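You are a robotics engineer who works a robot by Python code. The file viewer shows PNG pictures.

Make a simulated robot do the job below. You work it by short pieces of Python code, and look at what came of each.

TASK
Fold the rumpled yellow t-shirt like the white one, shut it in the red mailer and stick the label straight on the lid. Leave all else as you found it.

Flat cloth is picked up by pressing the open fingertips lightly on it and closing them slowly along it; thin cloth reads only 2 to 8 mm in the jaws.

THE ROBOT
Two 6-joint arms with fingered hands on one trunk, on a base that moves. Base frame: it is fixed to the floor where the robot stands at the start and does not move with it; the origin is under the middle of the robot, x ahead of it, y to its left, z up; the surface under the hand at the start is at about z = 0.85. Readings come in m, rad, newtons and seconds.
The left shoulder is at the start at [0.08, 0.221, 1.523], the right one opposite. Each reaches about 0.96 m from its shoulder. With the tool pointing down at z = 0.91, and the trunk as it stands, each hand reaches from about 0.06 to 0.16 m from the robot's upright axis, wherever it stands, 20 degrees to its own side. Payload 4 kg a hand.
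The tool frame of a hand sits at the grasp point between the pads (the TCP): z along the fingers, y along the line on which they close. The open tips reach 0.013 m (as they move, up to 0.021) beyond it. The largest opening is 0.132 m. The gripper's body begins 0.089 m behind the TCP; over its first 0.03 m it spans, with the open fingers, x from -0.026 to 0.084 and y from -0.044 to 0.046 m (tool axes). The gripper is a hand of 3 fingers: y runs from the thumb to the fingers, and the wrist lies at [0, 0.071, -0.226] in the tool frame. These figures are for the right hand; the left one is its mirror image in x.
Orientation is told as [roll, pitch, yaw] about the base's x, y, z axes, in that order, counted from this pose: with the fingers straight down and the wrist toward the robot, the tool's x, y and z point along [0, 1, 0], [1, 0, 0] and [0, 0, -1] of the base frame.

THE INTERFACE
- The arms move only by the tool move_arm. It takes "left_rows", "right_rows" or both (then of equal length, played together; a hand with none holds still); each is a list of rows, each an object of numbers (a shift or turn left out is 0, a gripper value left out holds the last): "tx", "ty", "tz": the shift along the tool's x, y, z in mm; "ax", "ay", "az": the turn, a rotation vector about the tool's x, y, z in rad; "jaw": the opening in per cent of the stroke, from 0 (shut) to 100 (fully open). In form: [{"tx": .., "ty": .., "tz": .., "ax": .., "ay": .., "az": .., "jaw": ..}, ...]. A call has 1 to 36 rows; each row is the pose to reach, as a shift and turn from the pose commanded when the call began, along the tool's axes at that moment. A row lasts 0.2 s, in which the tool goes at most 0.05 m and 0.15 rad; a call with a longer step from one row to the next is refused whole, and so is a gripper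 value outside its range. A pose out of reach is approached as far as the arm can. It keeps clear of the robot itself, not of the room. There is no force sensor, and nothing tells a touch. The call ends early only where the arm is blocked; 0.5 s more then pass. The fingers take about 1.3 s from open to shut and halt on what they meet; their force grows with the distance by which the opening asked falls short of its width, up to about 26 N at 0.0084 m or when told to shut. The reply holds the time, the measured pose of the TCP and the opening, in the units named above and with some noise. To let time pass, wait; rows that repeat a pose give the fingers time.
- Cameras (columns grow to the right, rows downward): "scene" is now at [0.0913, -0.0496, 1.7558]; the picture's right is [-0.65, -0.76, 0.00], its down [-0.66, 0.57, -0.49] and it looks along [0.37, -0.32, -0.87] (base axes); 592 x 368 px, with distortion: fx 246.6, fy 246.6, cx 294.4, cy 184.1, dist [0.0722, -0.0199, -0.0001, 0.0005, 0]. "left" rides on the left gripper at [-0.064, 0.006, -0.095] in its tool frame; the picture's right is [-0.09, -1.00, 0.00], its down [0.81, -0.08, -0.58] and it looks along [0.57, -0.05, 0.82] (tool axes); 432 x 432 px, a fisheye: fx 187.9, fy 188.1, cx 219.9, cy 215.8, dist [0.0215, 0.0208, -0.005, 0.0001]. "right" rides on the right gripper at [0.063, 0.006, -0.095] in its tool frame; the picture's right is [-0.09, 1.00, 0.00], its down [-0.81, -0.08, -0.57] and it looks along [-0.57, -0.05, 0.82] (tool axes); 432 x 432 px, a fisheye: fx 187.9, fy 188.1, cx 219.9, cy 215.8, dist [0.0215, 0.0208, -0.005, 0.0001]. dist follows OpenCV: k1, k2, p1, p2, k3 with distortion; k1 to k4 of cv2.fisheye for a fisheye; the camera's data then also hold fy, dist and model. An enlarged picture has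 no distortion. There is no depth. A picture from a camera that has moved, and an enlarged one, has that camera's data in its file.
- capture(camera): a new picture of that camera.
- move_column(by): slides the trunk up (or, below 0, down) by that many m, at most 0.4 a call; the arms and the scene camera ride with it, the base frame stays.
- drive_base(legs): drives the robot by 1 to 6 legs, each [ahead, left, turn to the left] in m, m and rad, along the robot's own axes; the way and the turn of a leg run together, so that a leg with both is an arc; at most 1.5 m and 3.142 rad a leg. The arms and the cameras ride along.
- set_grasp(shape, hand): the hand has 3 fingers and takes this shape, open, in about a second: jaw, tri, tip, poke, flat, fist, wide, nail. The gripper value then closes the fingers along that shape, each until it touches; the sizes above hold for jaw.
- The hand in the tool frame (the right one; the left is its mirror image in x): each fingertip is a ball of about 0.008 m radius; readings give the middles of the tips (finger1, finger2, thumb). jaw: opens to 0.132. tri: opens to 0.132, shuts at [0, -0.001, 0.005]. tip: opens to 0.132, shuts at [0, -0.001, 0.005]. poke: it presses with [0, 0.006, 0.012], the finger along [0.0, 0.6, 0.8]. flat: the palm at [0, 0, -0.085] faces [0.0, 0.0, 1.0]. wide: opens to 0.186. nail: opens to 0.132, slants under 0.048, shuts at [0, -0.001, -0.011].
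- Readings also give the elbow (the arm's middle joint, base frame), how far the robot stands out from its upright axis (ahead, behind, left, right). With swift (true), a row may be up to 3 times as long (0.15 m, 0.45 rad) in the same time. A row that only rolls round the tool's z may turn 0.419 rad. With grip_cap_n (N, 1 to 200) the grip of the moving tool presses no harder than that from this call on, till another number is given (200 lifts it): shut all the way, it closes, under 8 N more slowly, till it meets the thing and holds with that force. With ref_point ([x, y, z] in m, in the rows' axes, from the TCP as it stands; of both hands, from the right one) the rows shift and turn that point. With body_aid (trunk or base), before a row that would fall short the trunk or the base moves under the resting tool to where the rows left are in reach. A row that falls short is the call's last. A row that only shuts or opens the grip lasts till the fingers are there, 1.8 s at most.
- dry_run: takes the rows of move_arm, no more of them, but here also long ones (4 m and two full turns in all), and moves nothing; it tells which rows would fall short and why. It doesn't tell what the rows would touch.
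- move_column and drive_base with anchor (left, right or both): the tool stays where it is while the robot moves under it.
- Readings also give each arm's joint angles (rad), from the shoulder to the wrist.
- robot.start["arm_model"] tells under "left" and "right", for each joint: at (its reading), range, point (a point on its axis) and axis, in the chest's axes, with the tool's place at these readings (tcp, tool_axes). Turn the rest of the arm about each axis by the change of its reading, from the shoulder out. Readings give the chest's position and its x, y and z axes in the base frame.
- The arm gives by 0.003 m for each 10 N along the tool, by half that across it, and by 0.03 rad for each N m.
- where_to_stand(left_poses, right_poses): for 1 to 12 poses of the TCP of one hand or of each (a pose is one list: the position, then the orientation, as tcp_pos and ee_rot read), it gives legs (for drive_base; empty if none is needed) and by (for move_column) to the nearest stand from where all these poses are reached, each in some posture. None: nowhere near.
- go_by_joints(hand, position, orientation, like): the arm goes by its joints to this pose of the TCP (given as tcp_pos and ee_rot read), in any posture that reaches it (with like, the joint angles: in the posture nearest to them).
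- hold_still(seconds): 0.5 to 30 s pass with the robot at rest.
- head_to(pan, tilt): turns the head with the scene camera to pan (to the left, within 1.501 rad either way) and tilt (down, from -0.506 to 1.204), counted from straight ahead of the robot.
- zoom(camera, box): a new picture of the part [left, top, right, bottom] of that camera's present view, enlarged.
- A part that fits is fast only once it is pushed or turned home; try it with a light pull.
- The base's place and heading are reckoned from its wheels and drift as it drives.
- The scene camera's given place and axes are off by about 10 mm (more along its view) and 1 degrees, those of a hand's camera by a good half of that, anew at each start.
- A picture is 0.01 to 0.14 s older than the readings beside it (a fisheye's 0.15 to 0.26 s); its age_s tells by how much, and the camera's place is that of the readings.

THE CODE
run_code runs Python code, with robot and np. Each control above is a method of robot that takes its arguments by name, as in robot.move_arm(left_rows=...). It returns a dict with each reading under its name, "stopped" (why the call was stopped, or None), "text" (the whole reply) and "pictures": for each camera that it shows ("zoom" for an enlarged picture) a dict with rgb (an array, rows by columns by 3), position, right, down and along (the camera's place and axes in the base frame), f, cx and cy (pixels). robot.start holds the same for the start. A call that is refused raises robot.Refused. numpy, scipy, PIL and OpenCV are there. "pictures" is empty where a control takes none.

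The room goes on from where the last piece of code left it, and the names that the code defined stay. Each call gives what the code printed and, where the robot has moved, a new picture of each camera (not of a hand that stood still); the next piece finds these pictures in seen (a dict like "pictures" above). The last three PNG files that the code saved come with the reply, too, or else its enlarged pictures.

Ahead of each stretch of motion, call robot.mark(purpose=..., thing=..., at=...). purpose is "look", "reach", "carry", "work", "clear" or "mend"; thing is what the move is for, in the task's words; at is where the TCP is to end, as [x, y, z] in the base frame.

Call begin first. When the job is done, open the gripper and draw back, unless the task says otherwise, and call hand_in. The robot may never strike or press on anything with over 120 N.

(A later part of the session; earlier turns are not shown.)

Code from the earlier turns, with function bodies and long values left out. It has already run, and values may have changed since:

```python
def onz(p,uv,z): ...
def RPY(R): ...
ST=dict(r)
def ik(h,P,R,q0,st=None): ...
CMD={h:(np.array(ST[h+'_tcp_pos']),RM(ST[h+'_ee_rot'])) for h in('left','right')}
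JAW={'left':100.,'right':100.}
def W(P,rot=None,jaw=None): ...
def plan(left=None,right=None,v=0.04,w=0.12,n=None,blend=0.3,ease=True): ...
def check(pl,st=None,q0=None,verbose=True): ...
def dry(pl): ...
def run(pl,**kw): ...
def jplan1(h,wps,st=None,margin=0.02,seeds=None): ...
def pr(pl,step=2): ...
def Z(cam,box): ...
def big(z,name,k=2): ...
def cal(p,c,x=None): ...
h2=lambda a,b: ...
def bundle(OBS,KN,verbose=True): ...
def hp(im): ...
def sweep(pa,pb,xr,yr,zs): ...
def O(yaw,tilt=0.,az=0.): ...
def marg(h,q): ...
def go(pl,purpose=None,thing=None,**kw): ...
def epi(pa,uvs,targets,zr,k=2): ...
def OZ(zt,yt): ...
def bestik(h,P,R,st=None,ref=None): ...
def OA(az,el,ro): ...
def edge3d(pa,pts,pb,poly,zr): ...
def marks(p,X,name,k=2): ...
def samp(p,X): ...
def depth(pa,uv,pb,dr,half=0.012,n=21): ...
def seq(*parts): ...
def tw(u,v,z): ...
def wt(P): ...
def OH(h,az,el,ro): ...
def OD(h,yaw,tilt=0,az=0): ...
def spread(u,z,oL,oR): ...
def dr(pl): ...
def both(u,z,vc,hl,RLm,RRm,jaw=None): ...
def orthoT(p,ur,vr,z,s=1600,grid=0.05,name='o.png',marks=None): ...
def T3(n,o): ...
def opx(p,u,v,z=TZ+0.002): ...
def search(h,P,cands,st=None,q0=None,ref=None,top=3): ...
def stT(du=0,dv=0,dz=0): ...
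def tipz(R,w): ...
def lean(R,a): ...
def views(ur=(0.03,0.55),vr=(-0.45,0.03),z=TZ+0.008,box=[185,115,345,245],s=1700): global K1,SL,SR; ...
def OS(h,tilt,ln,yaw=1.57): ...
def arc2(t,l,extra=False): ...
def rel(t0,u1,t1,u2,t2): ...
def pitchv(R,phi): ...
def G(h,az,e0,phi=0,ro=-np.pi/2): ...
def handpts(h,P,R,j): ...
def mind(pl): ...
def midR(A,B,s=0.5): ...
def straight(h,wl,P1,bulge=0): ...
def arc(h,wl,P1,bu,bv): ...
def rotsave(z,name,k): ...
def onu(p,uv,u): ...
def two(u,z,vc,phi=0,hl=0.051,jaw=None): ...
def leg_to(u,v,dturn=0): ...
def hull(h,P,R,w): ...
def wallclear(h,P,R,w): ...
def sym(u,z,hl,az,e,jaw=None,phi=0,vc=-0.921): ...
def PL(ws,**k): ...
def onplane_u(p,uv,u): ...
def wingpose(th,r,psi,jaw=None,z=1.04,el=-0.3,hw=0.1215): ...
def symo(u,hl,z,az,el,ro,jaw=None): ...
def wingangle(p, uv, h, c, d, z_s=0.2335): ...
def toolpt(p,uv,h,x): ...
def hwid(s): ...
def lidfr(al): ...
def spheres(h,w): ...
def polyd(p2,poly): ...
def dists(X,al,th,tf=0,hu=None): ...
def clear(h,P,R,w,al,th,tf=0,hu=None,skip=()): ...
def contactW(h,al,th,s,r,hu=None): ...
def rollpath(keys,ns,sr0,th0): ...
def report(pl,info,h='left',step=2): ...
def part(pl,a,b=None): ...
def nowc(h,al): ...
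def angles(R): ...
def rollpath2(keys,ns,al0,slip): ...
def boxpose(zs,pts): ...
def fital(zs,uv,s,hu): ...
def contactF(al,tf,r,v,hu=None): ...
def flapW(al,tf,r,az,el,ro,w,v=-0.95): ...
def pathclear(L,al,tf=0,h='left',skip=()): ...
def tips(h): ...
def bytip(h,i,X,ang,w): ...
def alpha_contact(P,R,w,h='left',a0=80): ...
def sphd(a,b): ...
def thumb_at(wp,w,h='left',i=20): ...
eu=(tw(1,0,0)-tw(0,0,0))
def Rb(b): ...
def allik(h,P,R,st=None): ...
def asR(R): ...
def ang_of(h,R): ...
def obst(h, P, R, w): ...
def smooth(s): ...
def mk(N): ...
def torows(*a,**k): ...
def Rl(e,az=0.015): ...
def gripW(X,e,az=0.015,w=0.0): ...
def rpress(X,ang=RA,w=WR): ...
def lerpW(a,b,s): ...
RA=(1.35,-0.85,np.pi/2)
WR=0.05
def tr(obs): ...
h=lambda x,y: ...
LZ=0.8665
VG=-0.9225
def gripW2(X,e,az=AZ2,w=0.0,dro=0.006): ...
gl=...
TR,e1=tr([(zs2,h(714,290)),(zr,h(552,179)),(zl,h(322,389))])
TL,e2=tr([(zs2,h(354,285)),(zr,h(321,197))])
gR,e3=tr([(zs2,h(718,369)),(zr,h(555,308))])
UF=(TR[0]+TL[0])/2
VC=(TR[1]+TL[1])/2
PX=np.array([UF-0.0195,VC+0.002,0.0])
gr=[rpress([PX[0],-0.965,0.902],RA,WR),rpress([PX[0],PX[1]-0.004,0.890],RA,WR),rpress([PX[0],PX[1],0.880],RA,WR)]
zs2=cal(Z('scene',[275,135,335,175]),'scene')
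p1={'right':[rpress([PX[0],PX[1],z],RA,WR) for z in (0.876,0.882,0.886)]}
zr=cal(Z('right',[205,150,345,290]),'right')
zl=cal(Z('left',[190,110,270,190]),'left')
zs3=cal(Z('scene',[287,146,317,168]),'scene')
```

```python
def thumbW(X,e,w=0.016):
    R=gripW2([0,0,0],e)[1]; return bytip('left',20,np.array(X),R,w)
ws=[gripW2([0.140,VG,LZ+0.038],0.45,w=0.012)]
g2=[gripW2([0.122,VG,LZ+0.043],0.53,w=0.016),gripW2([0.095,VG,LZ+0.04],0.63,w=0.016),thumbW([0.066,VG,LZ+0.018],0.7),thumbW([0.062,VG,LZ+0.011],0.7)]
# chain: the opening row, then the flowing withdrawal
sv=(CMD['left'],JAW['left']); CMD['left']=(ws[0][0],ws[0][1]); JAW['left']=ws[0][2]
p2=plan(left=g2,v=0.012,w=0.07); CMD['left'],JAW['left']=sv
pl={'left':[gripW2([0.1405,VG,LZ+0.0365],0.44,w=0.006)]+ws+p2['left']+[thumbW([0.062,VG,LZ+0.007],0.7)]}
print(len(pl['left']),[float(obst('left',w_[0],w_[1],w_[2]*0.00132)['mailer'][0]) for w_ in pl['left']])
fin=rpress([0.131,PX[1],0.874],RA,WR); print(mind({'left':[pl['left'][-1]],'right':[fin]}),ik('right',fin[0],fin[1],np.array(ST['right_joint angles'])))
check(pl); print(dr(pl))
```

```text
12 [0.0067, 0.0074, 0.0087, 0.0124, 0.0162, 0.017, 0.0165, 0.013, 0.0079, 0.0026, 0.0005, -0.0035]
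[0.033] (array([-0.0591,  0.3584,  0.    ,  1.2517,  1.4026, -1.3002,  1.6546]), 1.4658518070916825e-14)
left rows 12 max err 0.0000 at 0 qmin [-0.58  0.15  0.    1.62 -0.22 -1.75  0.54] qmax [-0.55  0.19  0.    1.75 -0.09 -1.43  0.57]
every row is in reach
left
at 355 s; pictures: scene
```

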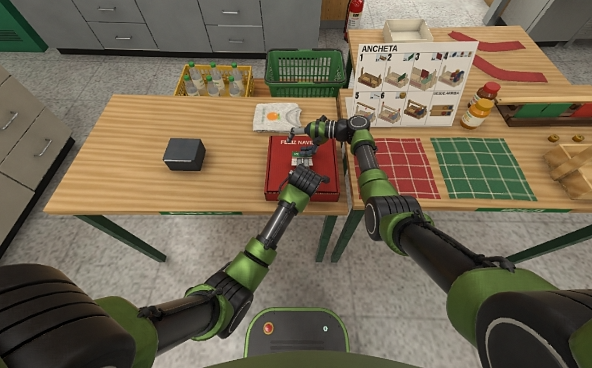

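```python
go(pl,'clear','label')
print(tips('left'))
zr=cal(Z('right',[190,150,360,320]),'right'); big(zr,'zr.png')
zl=cal(Z('left',[150,70,330,250]),'left'); big(zl,'zl.png')
zs2=cal(Z('scene',[275,138,335,178]),'scene'); big(zs2,'zs2.png')
```

```text
left rows 12 max err 0.0000 at 0 qmin [-0.58  0.15  0.    1.62 -0.22 -1.75  0.54] qmax [-0.55  0.19  0.    1.75 -0.09 -1.43  0.57]
t 358.2 stopped None base [-0.2261, -0.2361, -0.078] chest z 1.3844
  left [0.3386, -0.298, 0.8886] [-0.003, -0.872, -0.071] w 0.015 q [-0.585, 0.141, 0.0, 1.749, -0.099, -1.74, 0.569]
  right [0.4909, -0.2879, 0.9105] [-0.003, 0.725, -1.875] w 0.0509 q [-0.051, 0.635, 0.0, 0.841, 1.445, -1.288, 1.513]
[[ 0.082  -0.9363  0.898 ]
 [ 0.0821 -0.913   0.8977]
 [ 0.0598 -0.9242  0.8739]]
at 358 s; pictures: scene, left, zr.png, zl.png, zs2.png
```

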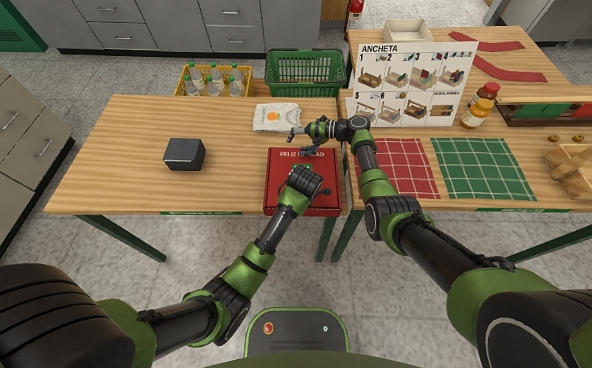

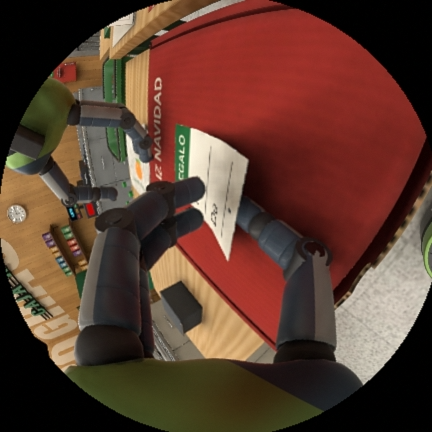

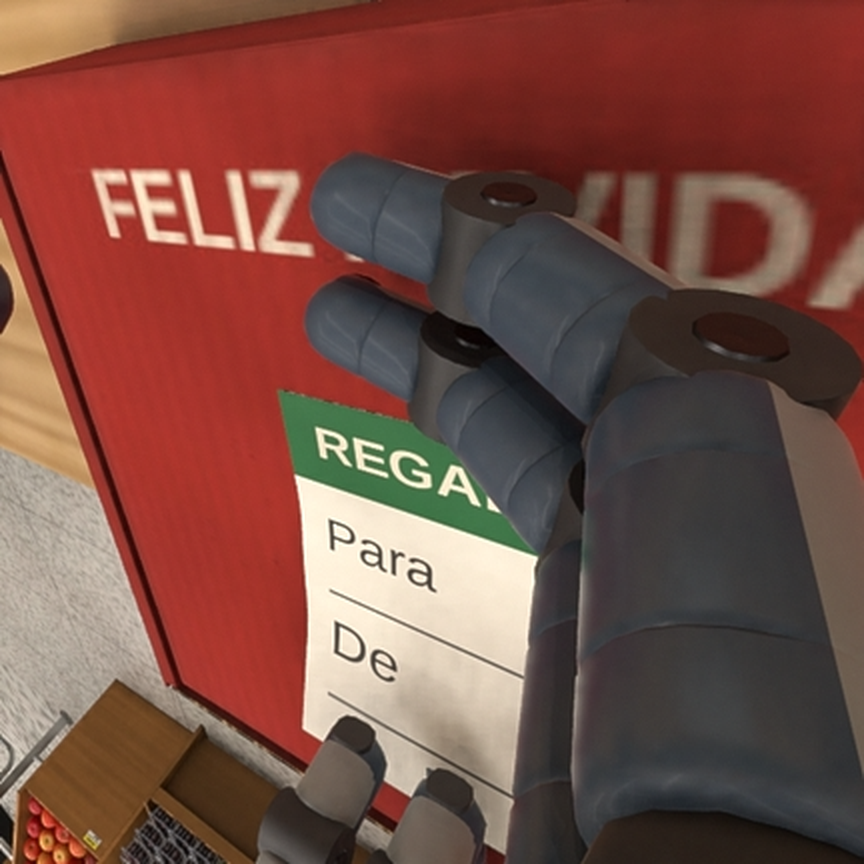

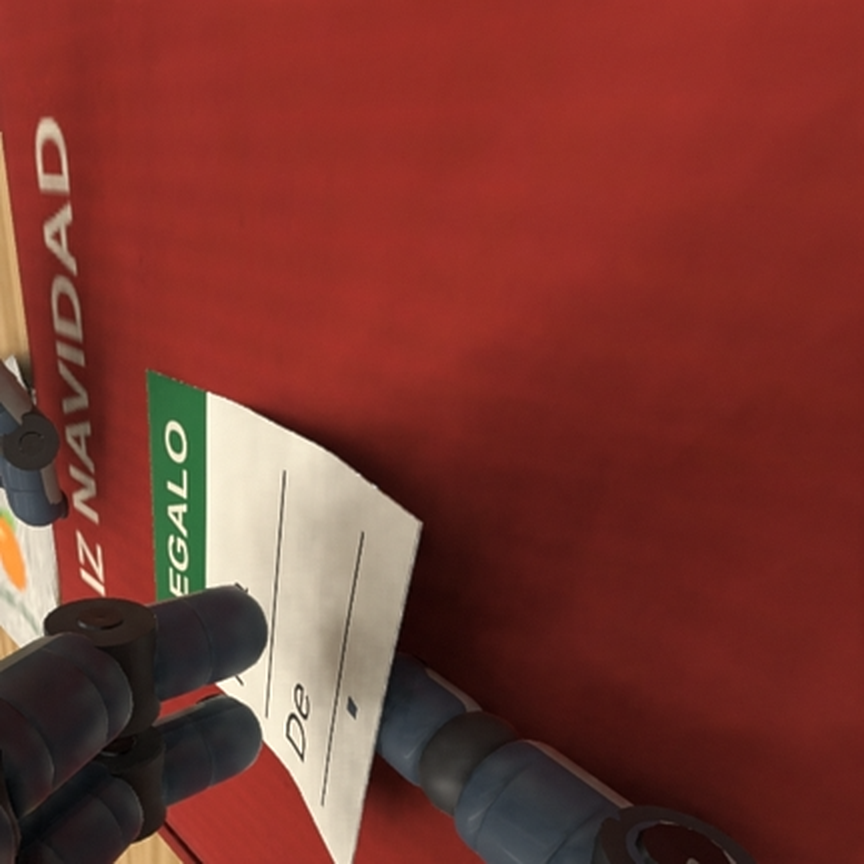

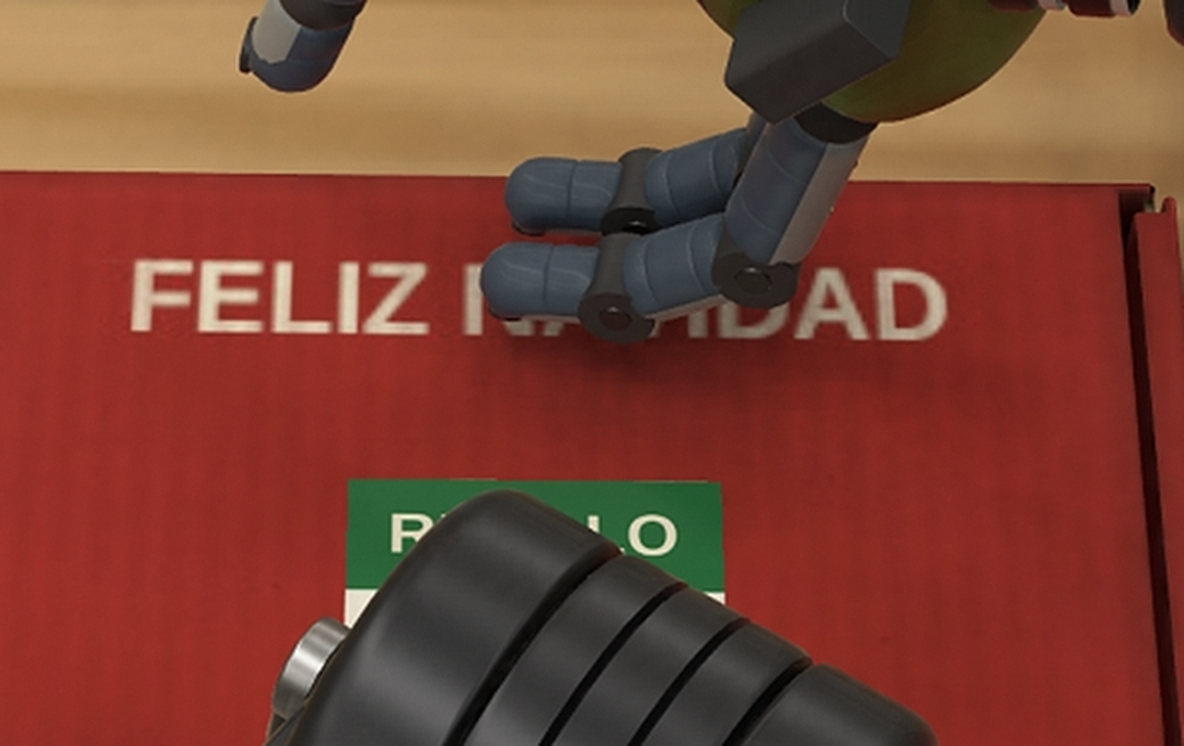

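```python
zs=cal(Z('scene',[235,130,375,230]),'scene'); big(zs,'zs.png')
zl=cal(Z('left',[160,110,300,280]),'left'); big(zl,'zl.png')
A=wt(onz(zs2,h(349,480),0.865))[0]; B=wt(onz(zs2,h(721,485),0.865))[0]; print('label far edge',A,B,np.degrees(np.arctan2(-(A-B)[0],(A-B)[1])))
A2=wt(onz(zs2,h(0,171),0.865))[0]; B2=wt(onz(zs2,h(1118,185),0.865))[0]; print('hinge',A2,B2,np.degrees(np.arctan2(-(A2-B2)[0],(A2-B2)[1])))
```

```text
label far edge [ 0.1672 -0.8859  0.865 ] [ 0.1658 -0.962   0.865 ] -1.0510973195462057
hinge [ 0.2495 -0.8101  0.865 ] [ 0.2449 -1.0489  0.865 ] -1.0946284101902612
at 358 s; pictures: zs.png, zl.png
```

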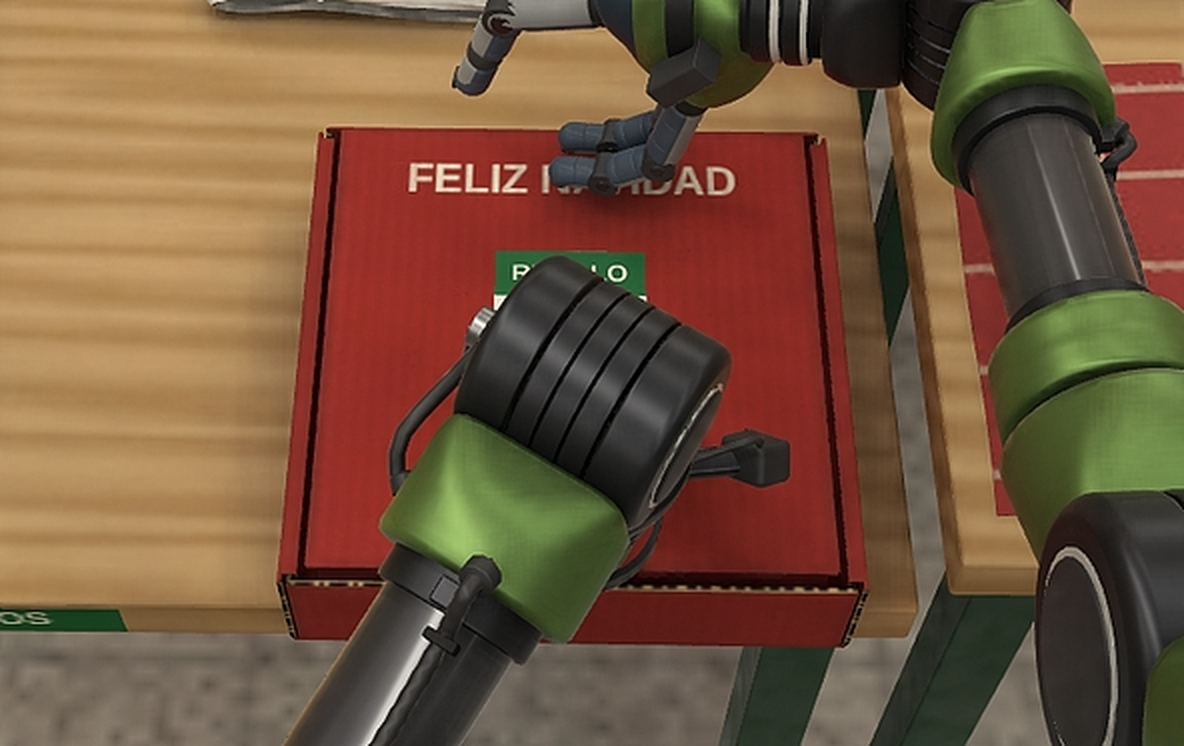

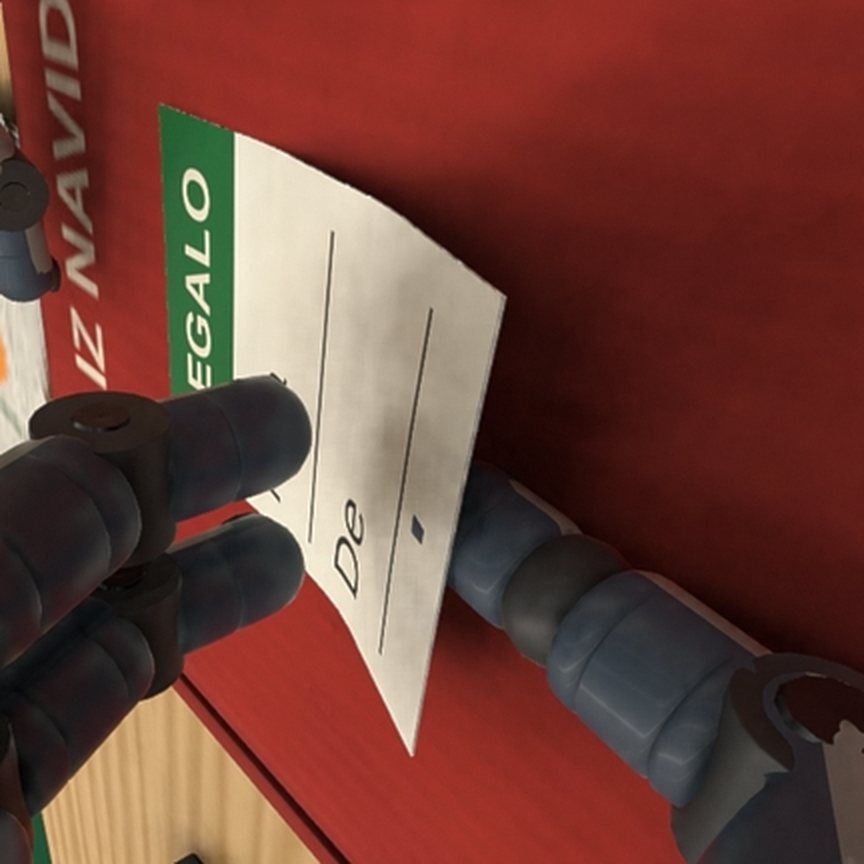

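```python
PV=PX[1]; U1=0.1385
pr_=plan(right=[rpress([0.19,PV,0.889],RA,WR),rpress([0.15,PV,0.889],RA,WR),rpress([U1,PV,0.879],RA,WR)],v=0.018)['right']+[rpress([U1,PV,z],RA,WR) for z in (0.874,0.8705)]
go({'right':pr_},'mend','label')
print(tips('right'))
pl={'left':[thumbW([0.062,VG,0.8775],0.7),thumbW([0.058,VG,0.8795],0.7),thumbW([0.051,VG,0.880],0.7),thumbW([0.043,VG,0.881],0.7),thumbW([0.036,VG,0.882],0.7)]}
go(pl,'mend','label')
print(tips('left'),tips('right'))
zs=cal(Z('scene',[235,130,375,230]),'scene'); big(zs,'zs.png')
zl=cal(Z('left',[160,110,300,280]),'left'); big(zl,'zl.png')
```

```text
right rows 9 max err 0.0000 at 6 qmin [-0.06  0.38  0.    0.85  1.4  -1.3   1.52] qmax [-0.05  0.63  0.    1.23  1.44 -1.29  1.66]
t 360.8 stopped None base [-0.2261, -0.2362, -0.078] chest z 1.3838
  left [0.3386, -0.2982, 0.8885] [-0.001, -0.872, -0.072] w 0.0162 q [-0.585, 0.143, 0.0, 1.745, -0.098, -1.738, 0.567]
  right [0.4159, -0.2832, 0.8974] [-0.003, 0.725, -1.873] w 0.049 q [-0.056, 0.375, 0.0, 1.225, 1.408, -1.302, 1.642]
[[ 0.1508 -0.9255  0.8728]
 [ 0.1268 -0.9205  0.8732]
 [ 0.149  -0.8764  0.917 ]]
left rows 5 max err 0.0000 at 0 qmin [-0.61  0.1   0.    1.74 -0.1  -1.78  0.56] qmax [-0.58  0.15  0.    1.82 -0.09 -1.75  0.59]
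t 362.5 stopped None base [-0.2262, -0.2361, -0.078] chest z 1.3838
  left [0.3138, -0.2942, 0.8987] [-0.003, -0.872, -0.071] w 0.0173 q [-0.618, 0.091, 0.0, 1.834, -0.103, -1.78, 0.595]
  right [0.416, -0.2824, 0.8971] [-0.001, 0.725, -1.873] w 0.0502 q [-0.056, 0.377, 0.0, 1.223, 1.408, -1.3, 1.644]
[[ 0.057  -0.9345  0.9081]
 [ 0.0571 -0.9112  0.9078]
 [ 0.0341 -0.9228  0.8826]] [[ 0.151  -0.9262  0.8724]
 [ 0.1269 -0.9212  0.8717]
 [ 0.149  -0.8756  0.9167]]
at 362 s; pictures: scene, right, left, zs.png, zl.png
```

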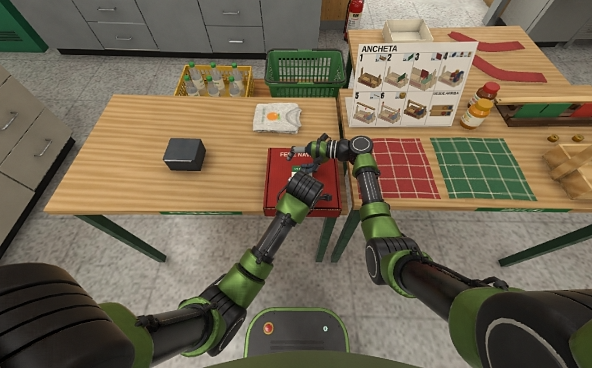

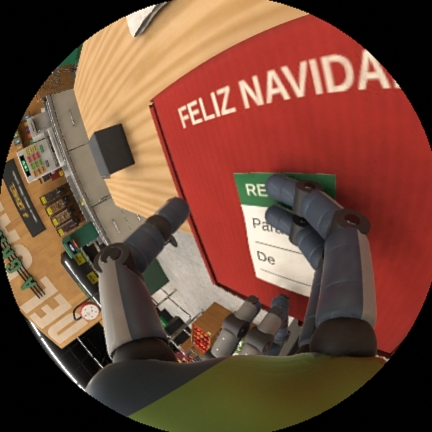

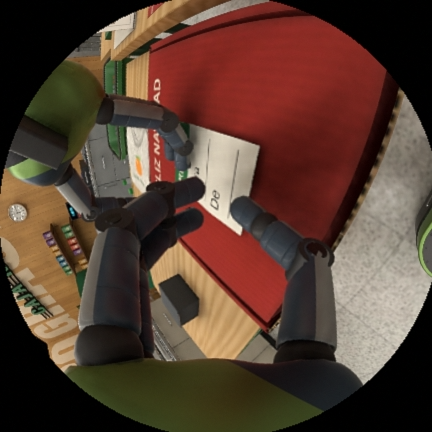

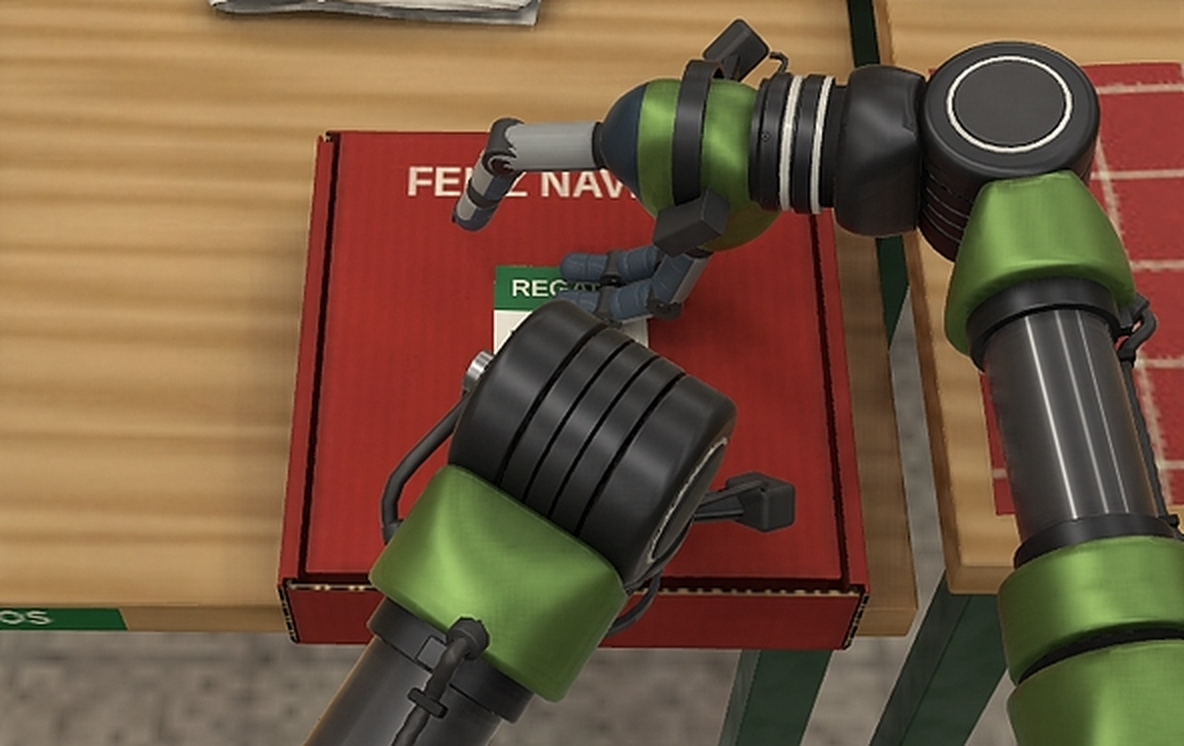

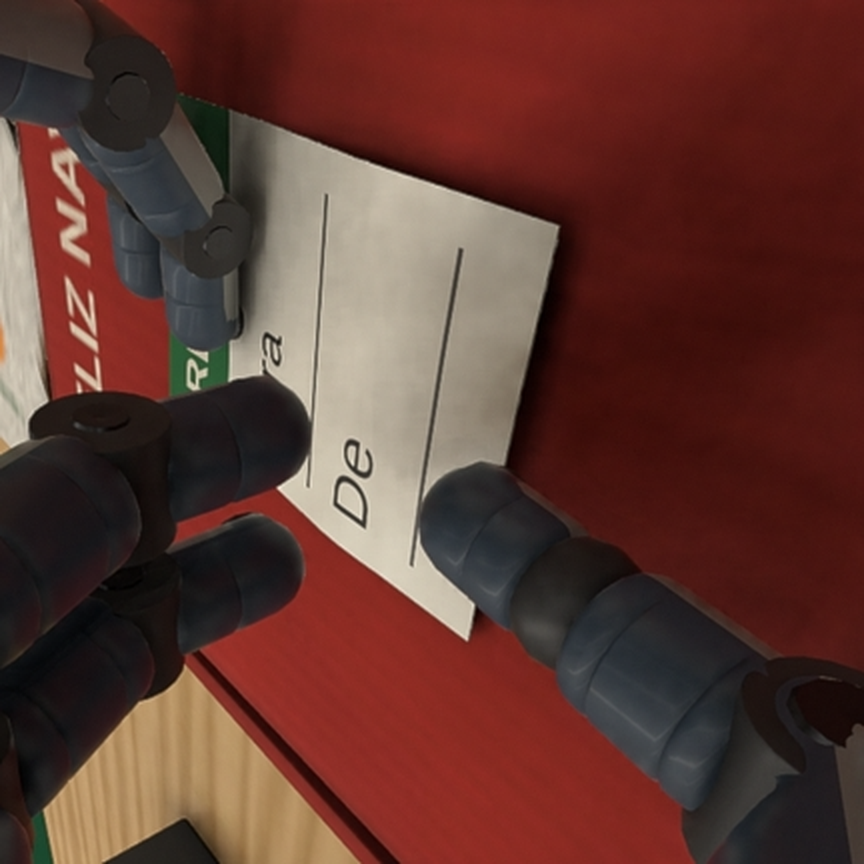

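```python
zr=cal(Z('right',[205,150,345,310]),'right'); big(zr,'zr.png')
zs2=cal(Z('scene',[275,143,335,183]),'scene'); big(zs2,'zs2.png')
print('wall top',wt(onz(zs,h(400,584),0.865)),wt(onz(zs,h(800,589),0.865)),'bottom',wt(onz(zs,h(300,642),0.802)),wt(onz(zs,h(845,649),0.802)))
for nm,p in (('BR',(560,226)),('BL',(470,641))): print(nm,[np.round(wt(onz(zl,h(*p),z))[0],4) for z in (0.865,0.869)])
```

```text
wall top [[-0.0225 -0.8443  0.865 ]] [[-0.0249 -1.0271  0.865 ]] bottom [[-0.0228 -0.7915  0.802 ]] [[-0.0262 -1.0563  0.802 ]]
BR [array([ 0.0446, -0.9614,  0.865 ]), array([ 0.0416, -0.9624,  0.869 ])]
BL [array([ 0.0438, -0.8844,  0.865 ]), array([ 0.0409, -0.8886,  0.869 ])]
at 362 s; pictures: zr.png, zs2.png
```

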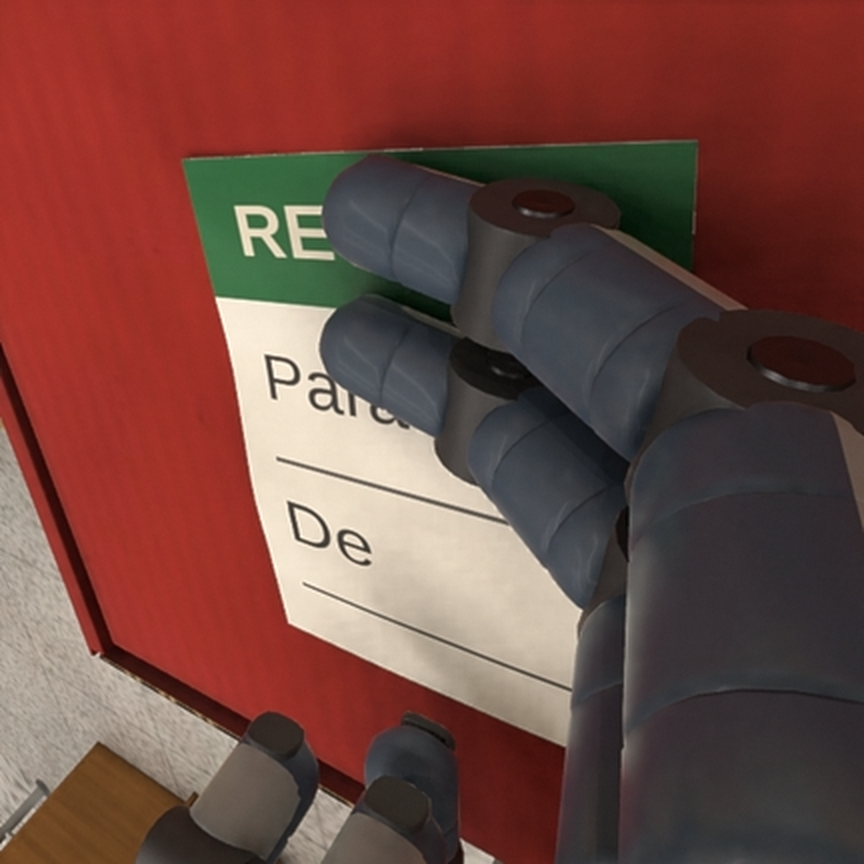

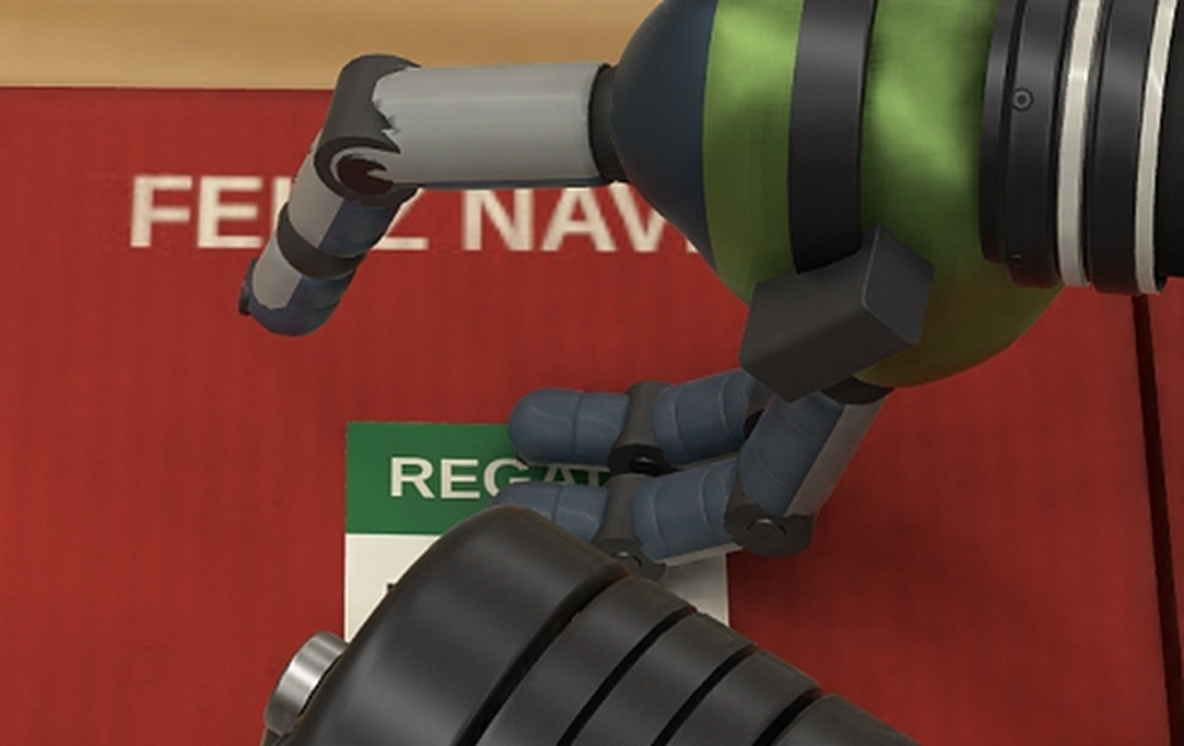

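```python
def o(p,x,y,z=0.865): return wt(onz(p,h(x,y),z))[0]
def yawu(a,b): d=a-b; return round(float(np.degrees(np.arctan2(d[1],d[0]))),2)
def yawv(a,b): d=a-b; return round(float(np.degrees(np.arctan2(-d[0],d[1]))),2)
print('scene: left edge',yawu(o(zs2,348,422),o(zs2,344,638)),o(zs2,348,422))
print('right cam: far edge',yawv(o(zr,183,158),o(zr,698,141)),'left edge',yawu(o(zr,183,158),o(zr,255,490)),o(zr,183,158),o(zr,698,141),o(zr,287,622))
print('right cam: lid left edge',yawu(o(zr,0,345),o(zr,113,650)))
print('scene lid: left',yawu(o(zs,340,133),o(zs,305,573)),'front',yawv(o(zs,305,573),o(zs,839,579)))
```

```text
scene: left edge -0.17 [ 0.1578 -0.8858  0.865 ]
right cam: far edge -0.02 left edge -1.36 [ 0.1566 -0.8852  0.865 ] [ 0.1566 -0.9617  0.865 ] [ 0.0409 -0.8835  0.865 ]
right cam: lid left edge -0.31
scene lid: left -0.29 front -0.66
at 362 s; pictures: none, as the robot has not moved
```

```python
def dab(u0,u1,zp=0.8705):
    return [rpress([u0,PV,0.877],RA,WR),rpress([(u0+u1)/2,PV,0.8825],RA,WR),rpress([u1,PV,0.879],RA,WR),rpress([u1,PV,0.8735],RA,WR),rpress([u1,PV,zp],RA,WR),rpress([u1,PV,zp],RA,WR)]
us=[U1,0.126,0.093,0.081,0.0625]
rr=sum([dab(a,b) for a,b in zip(us[:-1],us[1:])],[])
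VW=-0.9232
ll=plan(left=[thumbW([-0.01,VG,0.89],0.7,0.012),thumbW([-0.05,VW,0.875],0.7,0.008),thumbW([-0.062,VW,0.845],0.7,0.004),thumbW([-0.056,VW,0.821],0.7,0.004)],v=0.013)['left']
print(len(ll)); ll=ll+[ll[-1]]*(len(rr)-len(ll))
pl={'left':ll,'right':rr}
def obst2(hh,wp,du):
    P=wp[0]-eu*du; return obst(hh,P,wp[1],wp[2]*0.00132)['mailer']
print([float(obst2('left',w_,-0.062)[0]) for w_ in ll[:16]]); print(min(mind(pl)))
print(np.round(thumb_at(ll[-1],0.004,i=0),4))
check(pl); print(dr(pl))
```

```text
14
[0.0055, 0.0071, 0.0092, 0.0112, 0.011, 0.0078, 0.0067, 0.0126, 0.0117, 0.01, 0.0129, 0.012, 0.0098, 0.009, 0.009, 0.009]
0.067
[-0.0432 -0.911   0.8362]
left rows 24 max err 0.0000 at 12 qmin [-0.79 -0.12  0.    1.83 -0.12 -1.81  0.6 ] qmax [-0.62  0.09  0.    1.99 -0.1  -1.62  0.78]
right rows 24 max err 0.0000 at 4 qmin [-0.07  0.16  0.    1.22  1.38 -1.31  1.65] qmax [-0.06  0.38  0.    1.53  1.4  -1.3   1.75]
every row is in reach
left
at 362 s; pictures: scene
```

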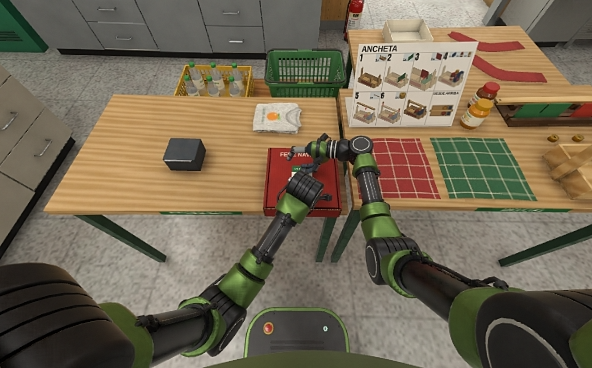

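```python
robot.mark(purpose='work',thing='label',at=[float(x) for x in rr[-1][0]])
r=run(pl)
print(tips('left'),tips('right'))
zs=cal(Z('scene',[235,130,375,230]),'scene'); big(zs,'zs.png')
zr=cal(Z('right',[190,60,390,270]),'right'); big(zr,'zr.png')
```

```text
t 368.0 stopped None base [-0.2262, -0.2362, -0.078] chest z 1.3847
  left [0.2173, -0.288, 0.8313] [-0.003, -0.872, -0.071] w 0.0021 q [-0.787, -0.124, 0.0, 1.876, -0.124, -1.625, 0.78]
  right [0.3399, -0.2769, 0.8972] [-0.003, 0.725, -1.873] w 0.0494 q [-0.066, 0.157, 0.0, 1.524, 1.386, -1.306, 1.728]
[[-0.0435 -0.9361  0.8359]
 [-0.0436 -0.9117  0.8354]
 [-0.0573 -0.9241  0.8198]] [[ 0.0748 -0.9251  0.8732]
 [ 0.0513 -0.9209  0.8726]
 [ 0.0727 -0.8762  0.9168]]
at 368 s; pictures: scene, right, left, zs.png, zr.png
```

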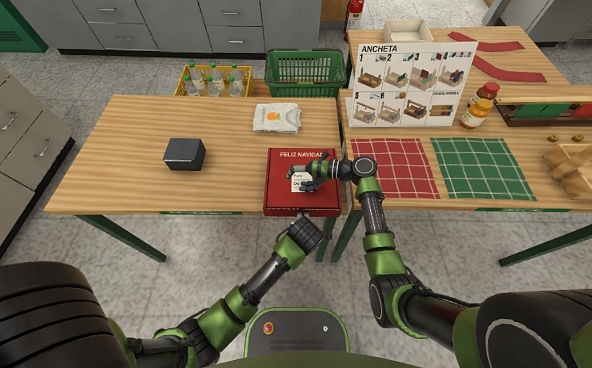

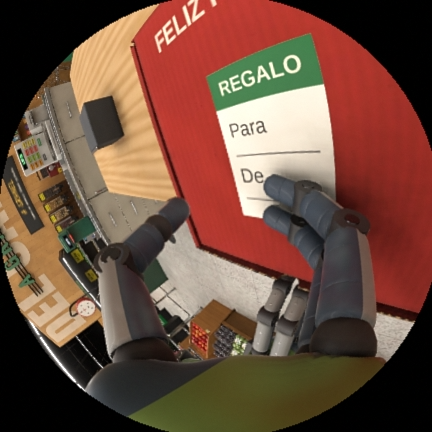

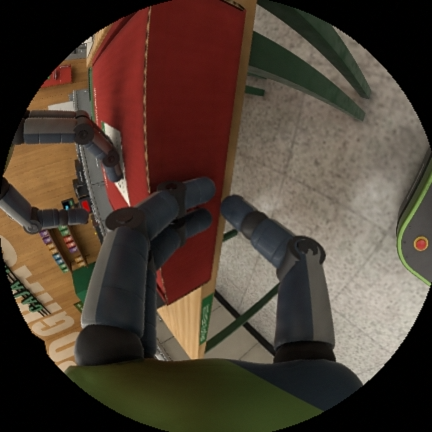

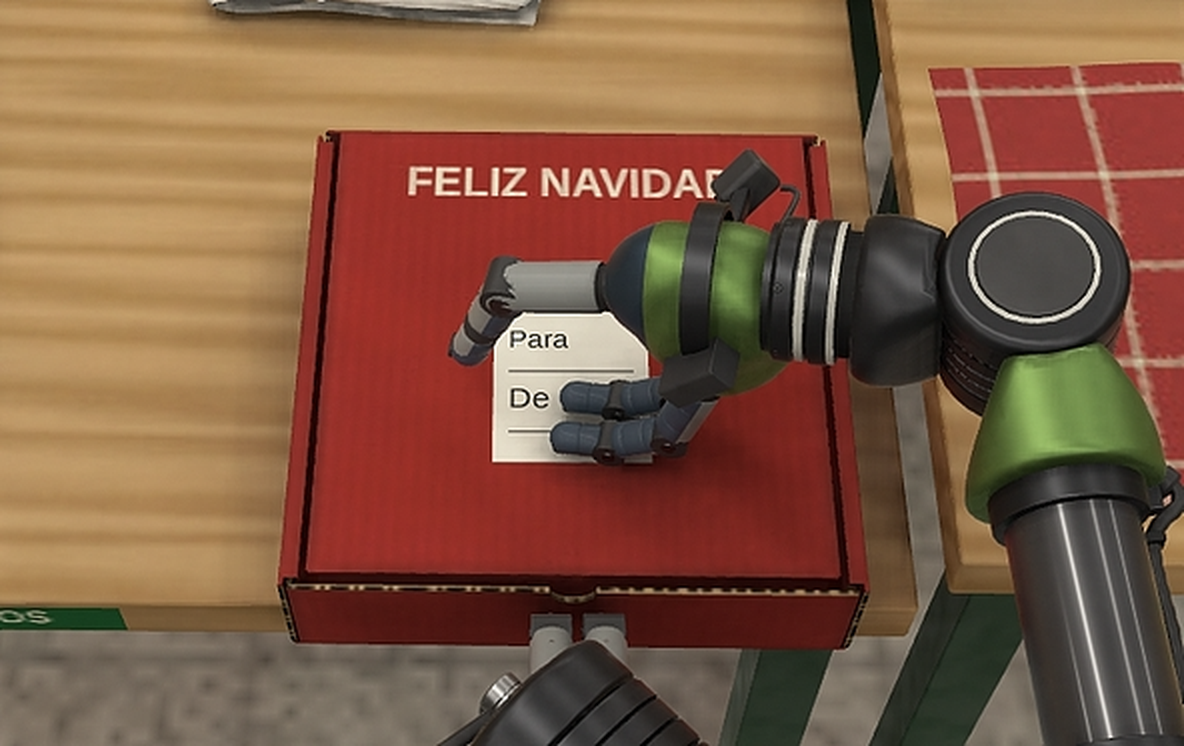

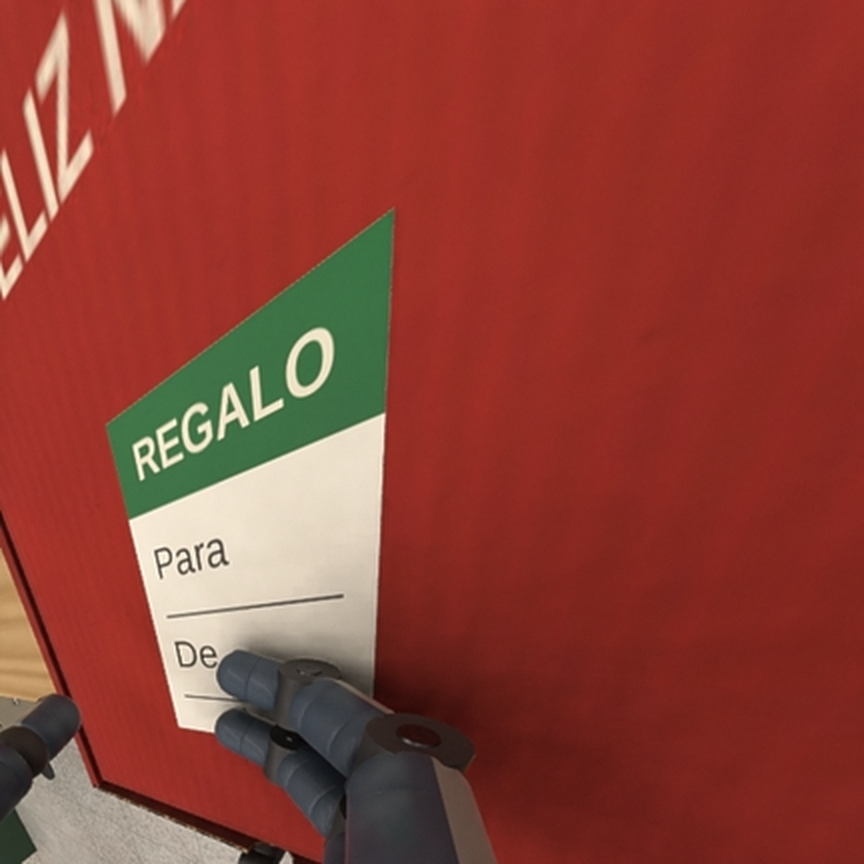

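```python
rr=[rpress([0.0625,PV,z],RA,WR) for z in (0.877,0.886)]+[rpress([0.0625,PV-0.004,0.898],RA,WR),rpress([0.063,PV-0.012,0.909],RA,WR),rpress([0.064,PV-0.018,0.915],RA,WR)]
uu=[-0.056,-0.055,-0.051,-0.046,-0.040,-0.032,-0.023,-0.014,-0.005,0.004,0.011,0.015,0.017]
ll=[thumbW([u,VW,0.8215],0.7,0.004) for u in uu]
rr=rr+[rr[-1]]*(len(ll)-len(rr))
pl={'left':ll,'right':rr}
print(min(mind(pl)),[float(obst('left',w_[0],w_[1],0.004)['table'][0]) for w_ in ll[-3:]])
go(pl,'mend','red mailer')
print(tips('left'),tips('right'))
zs=cal(Z('scene',[235,120,375,220]),'scene'); big(zs,'zs.png')
zl=cal(Z('left',[60,60,220,220]),'left'); big(zl,'zl.png')
zr=cal(Z('right',[150,20,350,220]),'right'); big(zr,'zr.png')
```

```text
0.046 [0.0115, 0.0115, 0.0115]
left rows 13 max err 0.0000 at 5 qmin [-0.78 -0.12  0.    1.71 -0.12 -1.62  0.65] qmax [-0.65  0.03  0.    1.87 -0.1  -1.6   0.78]
right rows 13 max err 0.0000 at 0 qmin [-0.07  0.16  0.    1.53  1.36 -1.37  1.74] qmax [-0.03  0.17  0.    1.63  1.38 -1.31  1.84]
t 371.2 stopped None base [-0.2261, -0.2362, -0.078] chest z 1.3834
  left [0.2905, -0.2945, 0.8314] [-0.003, -0.872, -0.071] w 0.0037 q [-0.654, 0.021, 0.0, 1.726, -0.106, -1.604, 0.651]
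  right [0.3393, -0.2943, 0.9399] [-0.003, 0.725, -1.875] w 0.0507 q [-0.024, 0.164, 0.0, 1.639, 1.368, -1.367, 1.841]
[[ 0.03   -0.9367  0.836 ]
 [ 0.0298 -0.9128  0.8361]
 [ 0.0162 -0.9247  0.8199]] [[ 0.0754 -0.9434  0.9133]
 [ 0.0515 -0.939   0.9142]
 [ 0.0736 -0.8936  0.9595]]
at 371 s; pictures: scene, right, left, zs.png, zl.png, zr.png
```

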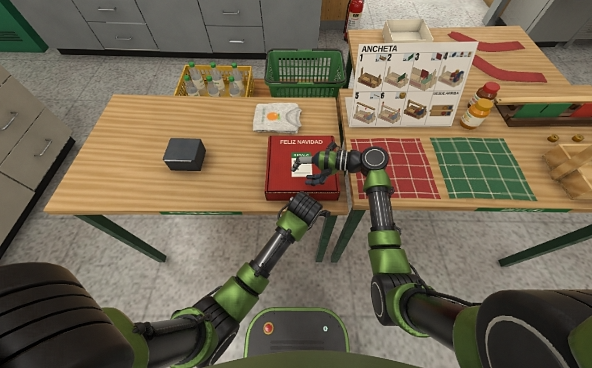

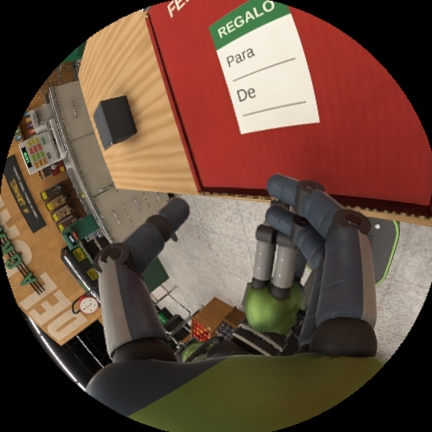

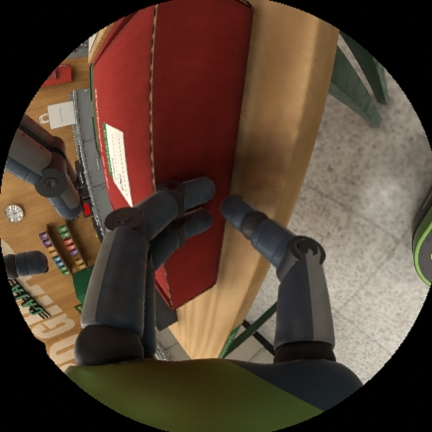

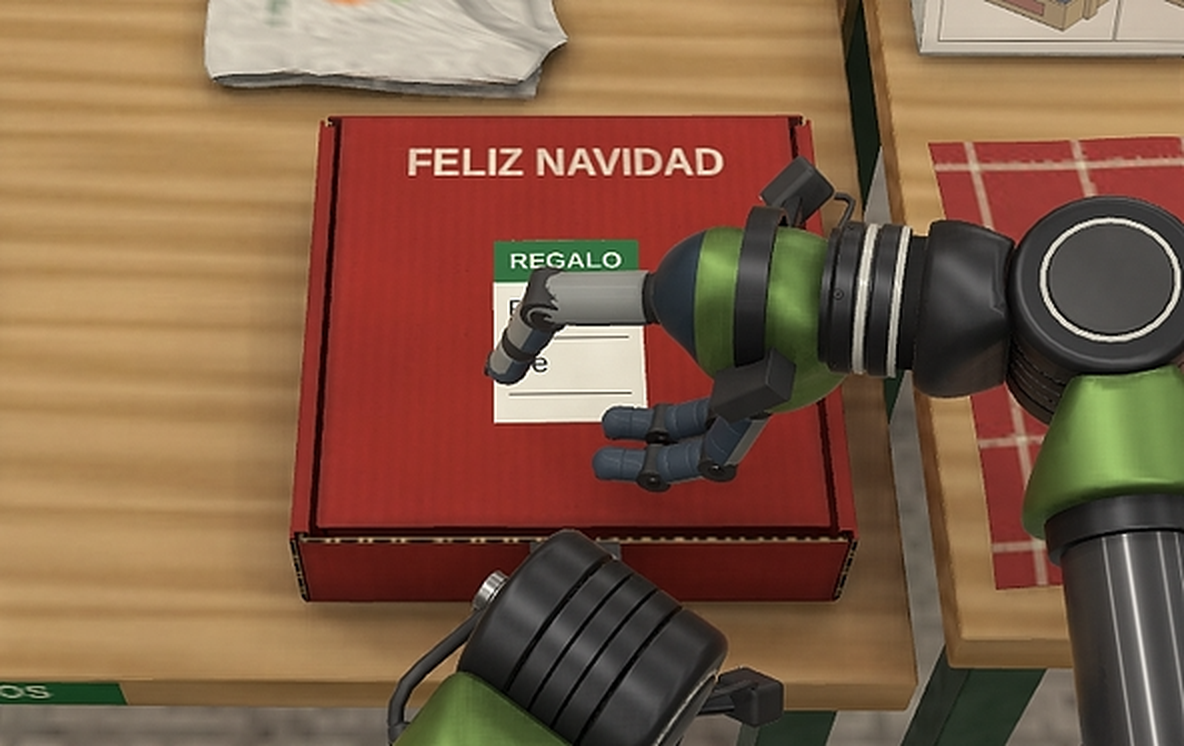

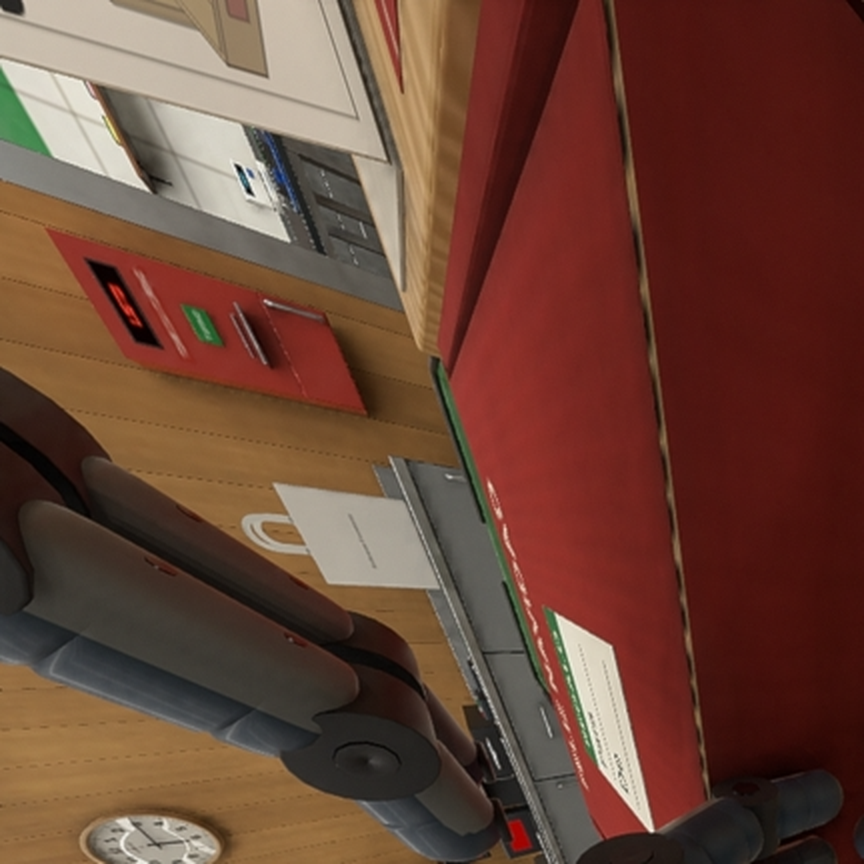

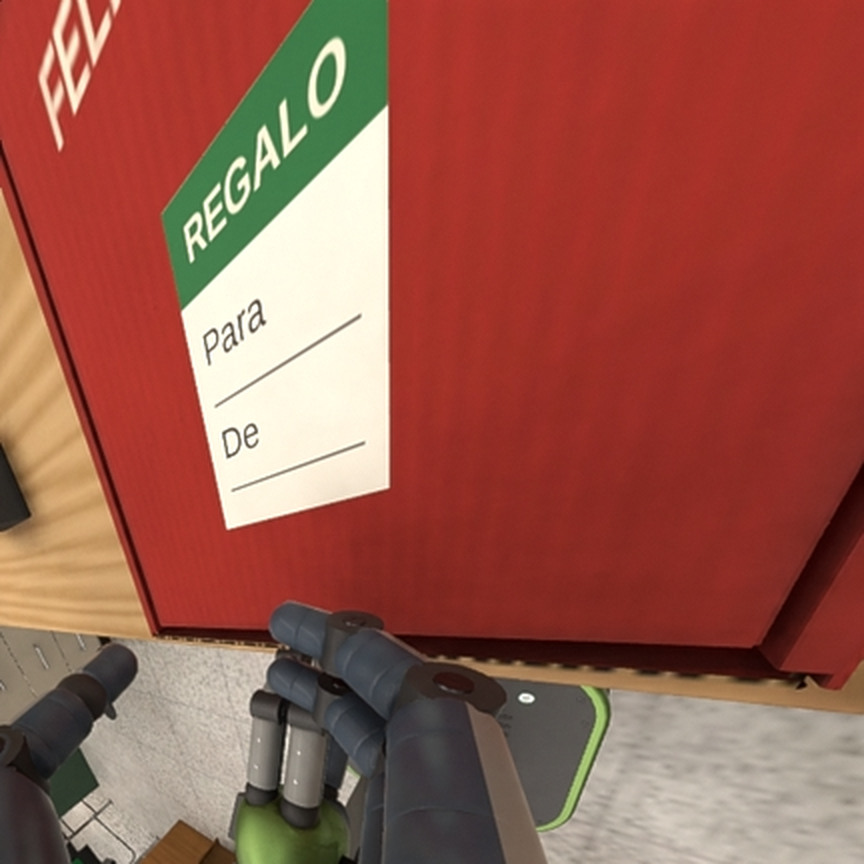

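```python
gl=[thumbW([-0.012,VW,0.828],0.69,0.006),gripW2([-0.05,-0.90,0.875],0.6,w=0.04),gripW2([-0.075,-0.83,0.95],0.45,w=0.09),gripW2([-0.085,-0.76,1.0],0.35,w=0.125)]
e0=W(CMD['right'][0],CMD['right'][1],JAW['right']); e1=W(tw(-0.06,-1.08,1.05),asR(OH('right',1.2,-0.8,np.pi/2)),95)
gr=[lerpW(e0,e1,s) for s in (0.12,0.4,0.75,1.0)]
pl=plan(left=gl,right=gr,v=0.028,w=0.1)
print(len(pl['left']),min(mind(pl)))
for hh in pl: print(hh,{b:min(float(obst(hh,w_[0],w_[1],w_[2]*0.00132)[b][0]) for w_ in pl[hh]) for b in ('table','mailer','tab2')})
go(pl,'clear','red mailer')
zs=cal(Z('scene',[250,125,360,210]),'scene'); big(zs,'zs.png')
za=cal(Z('scene',[130,40,470,230]),'scene'); big(za,'za.png')
```

```text
13 0.049
left {'table': 0.0129, 'mailer': 0.004, 'tab2': 0.1158}
right {'table': 0.1071, 'mailer': 0.0401, 'tab2': 0.1164}
left rows 13 max err 0.0000 at 12 qmin [-0.76 -0.57  0.    1.74 -0.27 -1.64  0.45] qmax [-0.48  0.01  0.    2.54 -0.1  -1.5   0.74]
right rows 13 max err 0.0000 at 11 qmin [-0.02 -0.07  0.    1.65  1.36 -1.71  1.85] qmax [ 0.47  0.16  0.    2.22  1.54 -1.37  2.14]
t 374.5 stopped None base [-0.2261, -0.2362, -0.078] chest z 1.3848
  left [0.1948, -0.1237, 1.0025] [-0.027, -1.221, -0.053] w 0.1252 q [-0.482, -0.578, 0.0, 2.541, -0.23, -1.489, 0.45]
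  right [0.1972, -0.444, 1.0485] [-0.001, 0.769, -2.026] w 0.1262 q [0.48, -0.079, 0.0, 2.227, 1.543, -1.716, 2.142]
at 374 s; pictures: scene, right, left, zs.png, za.png
```

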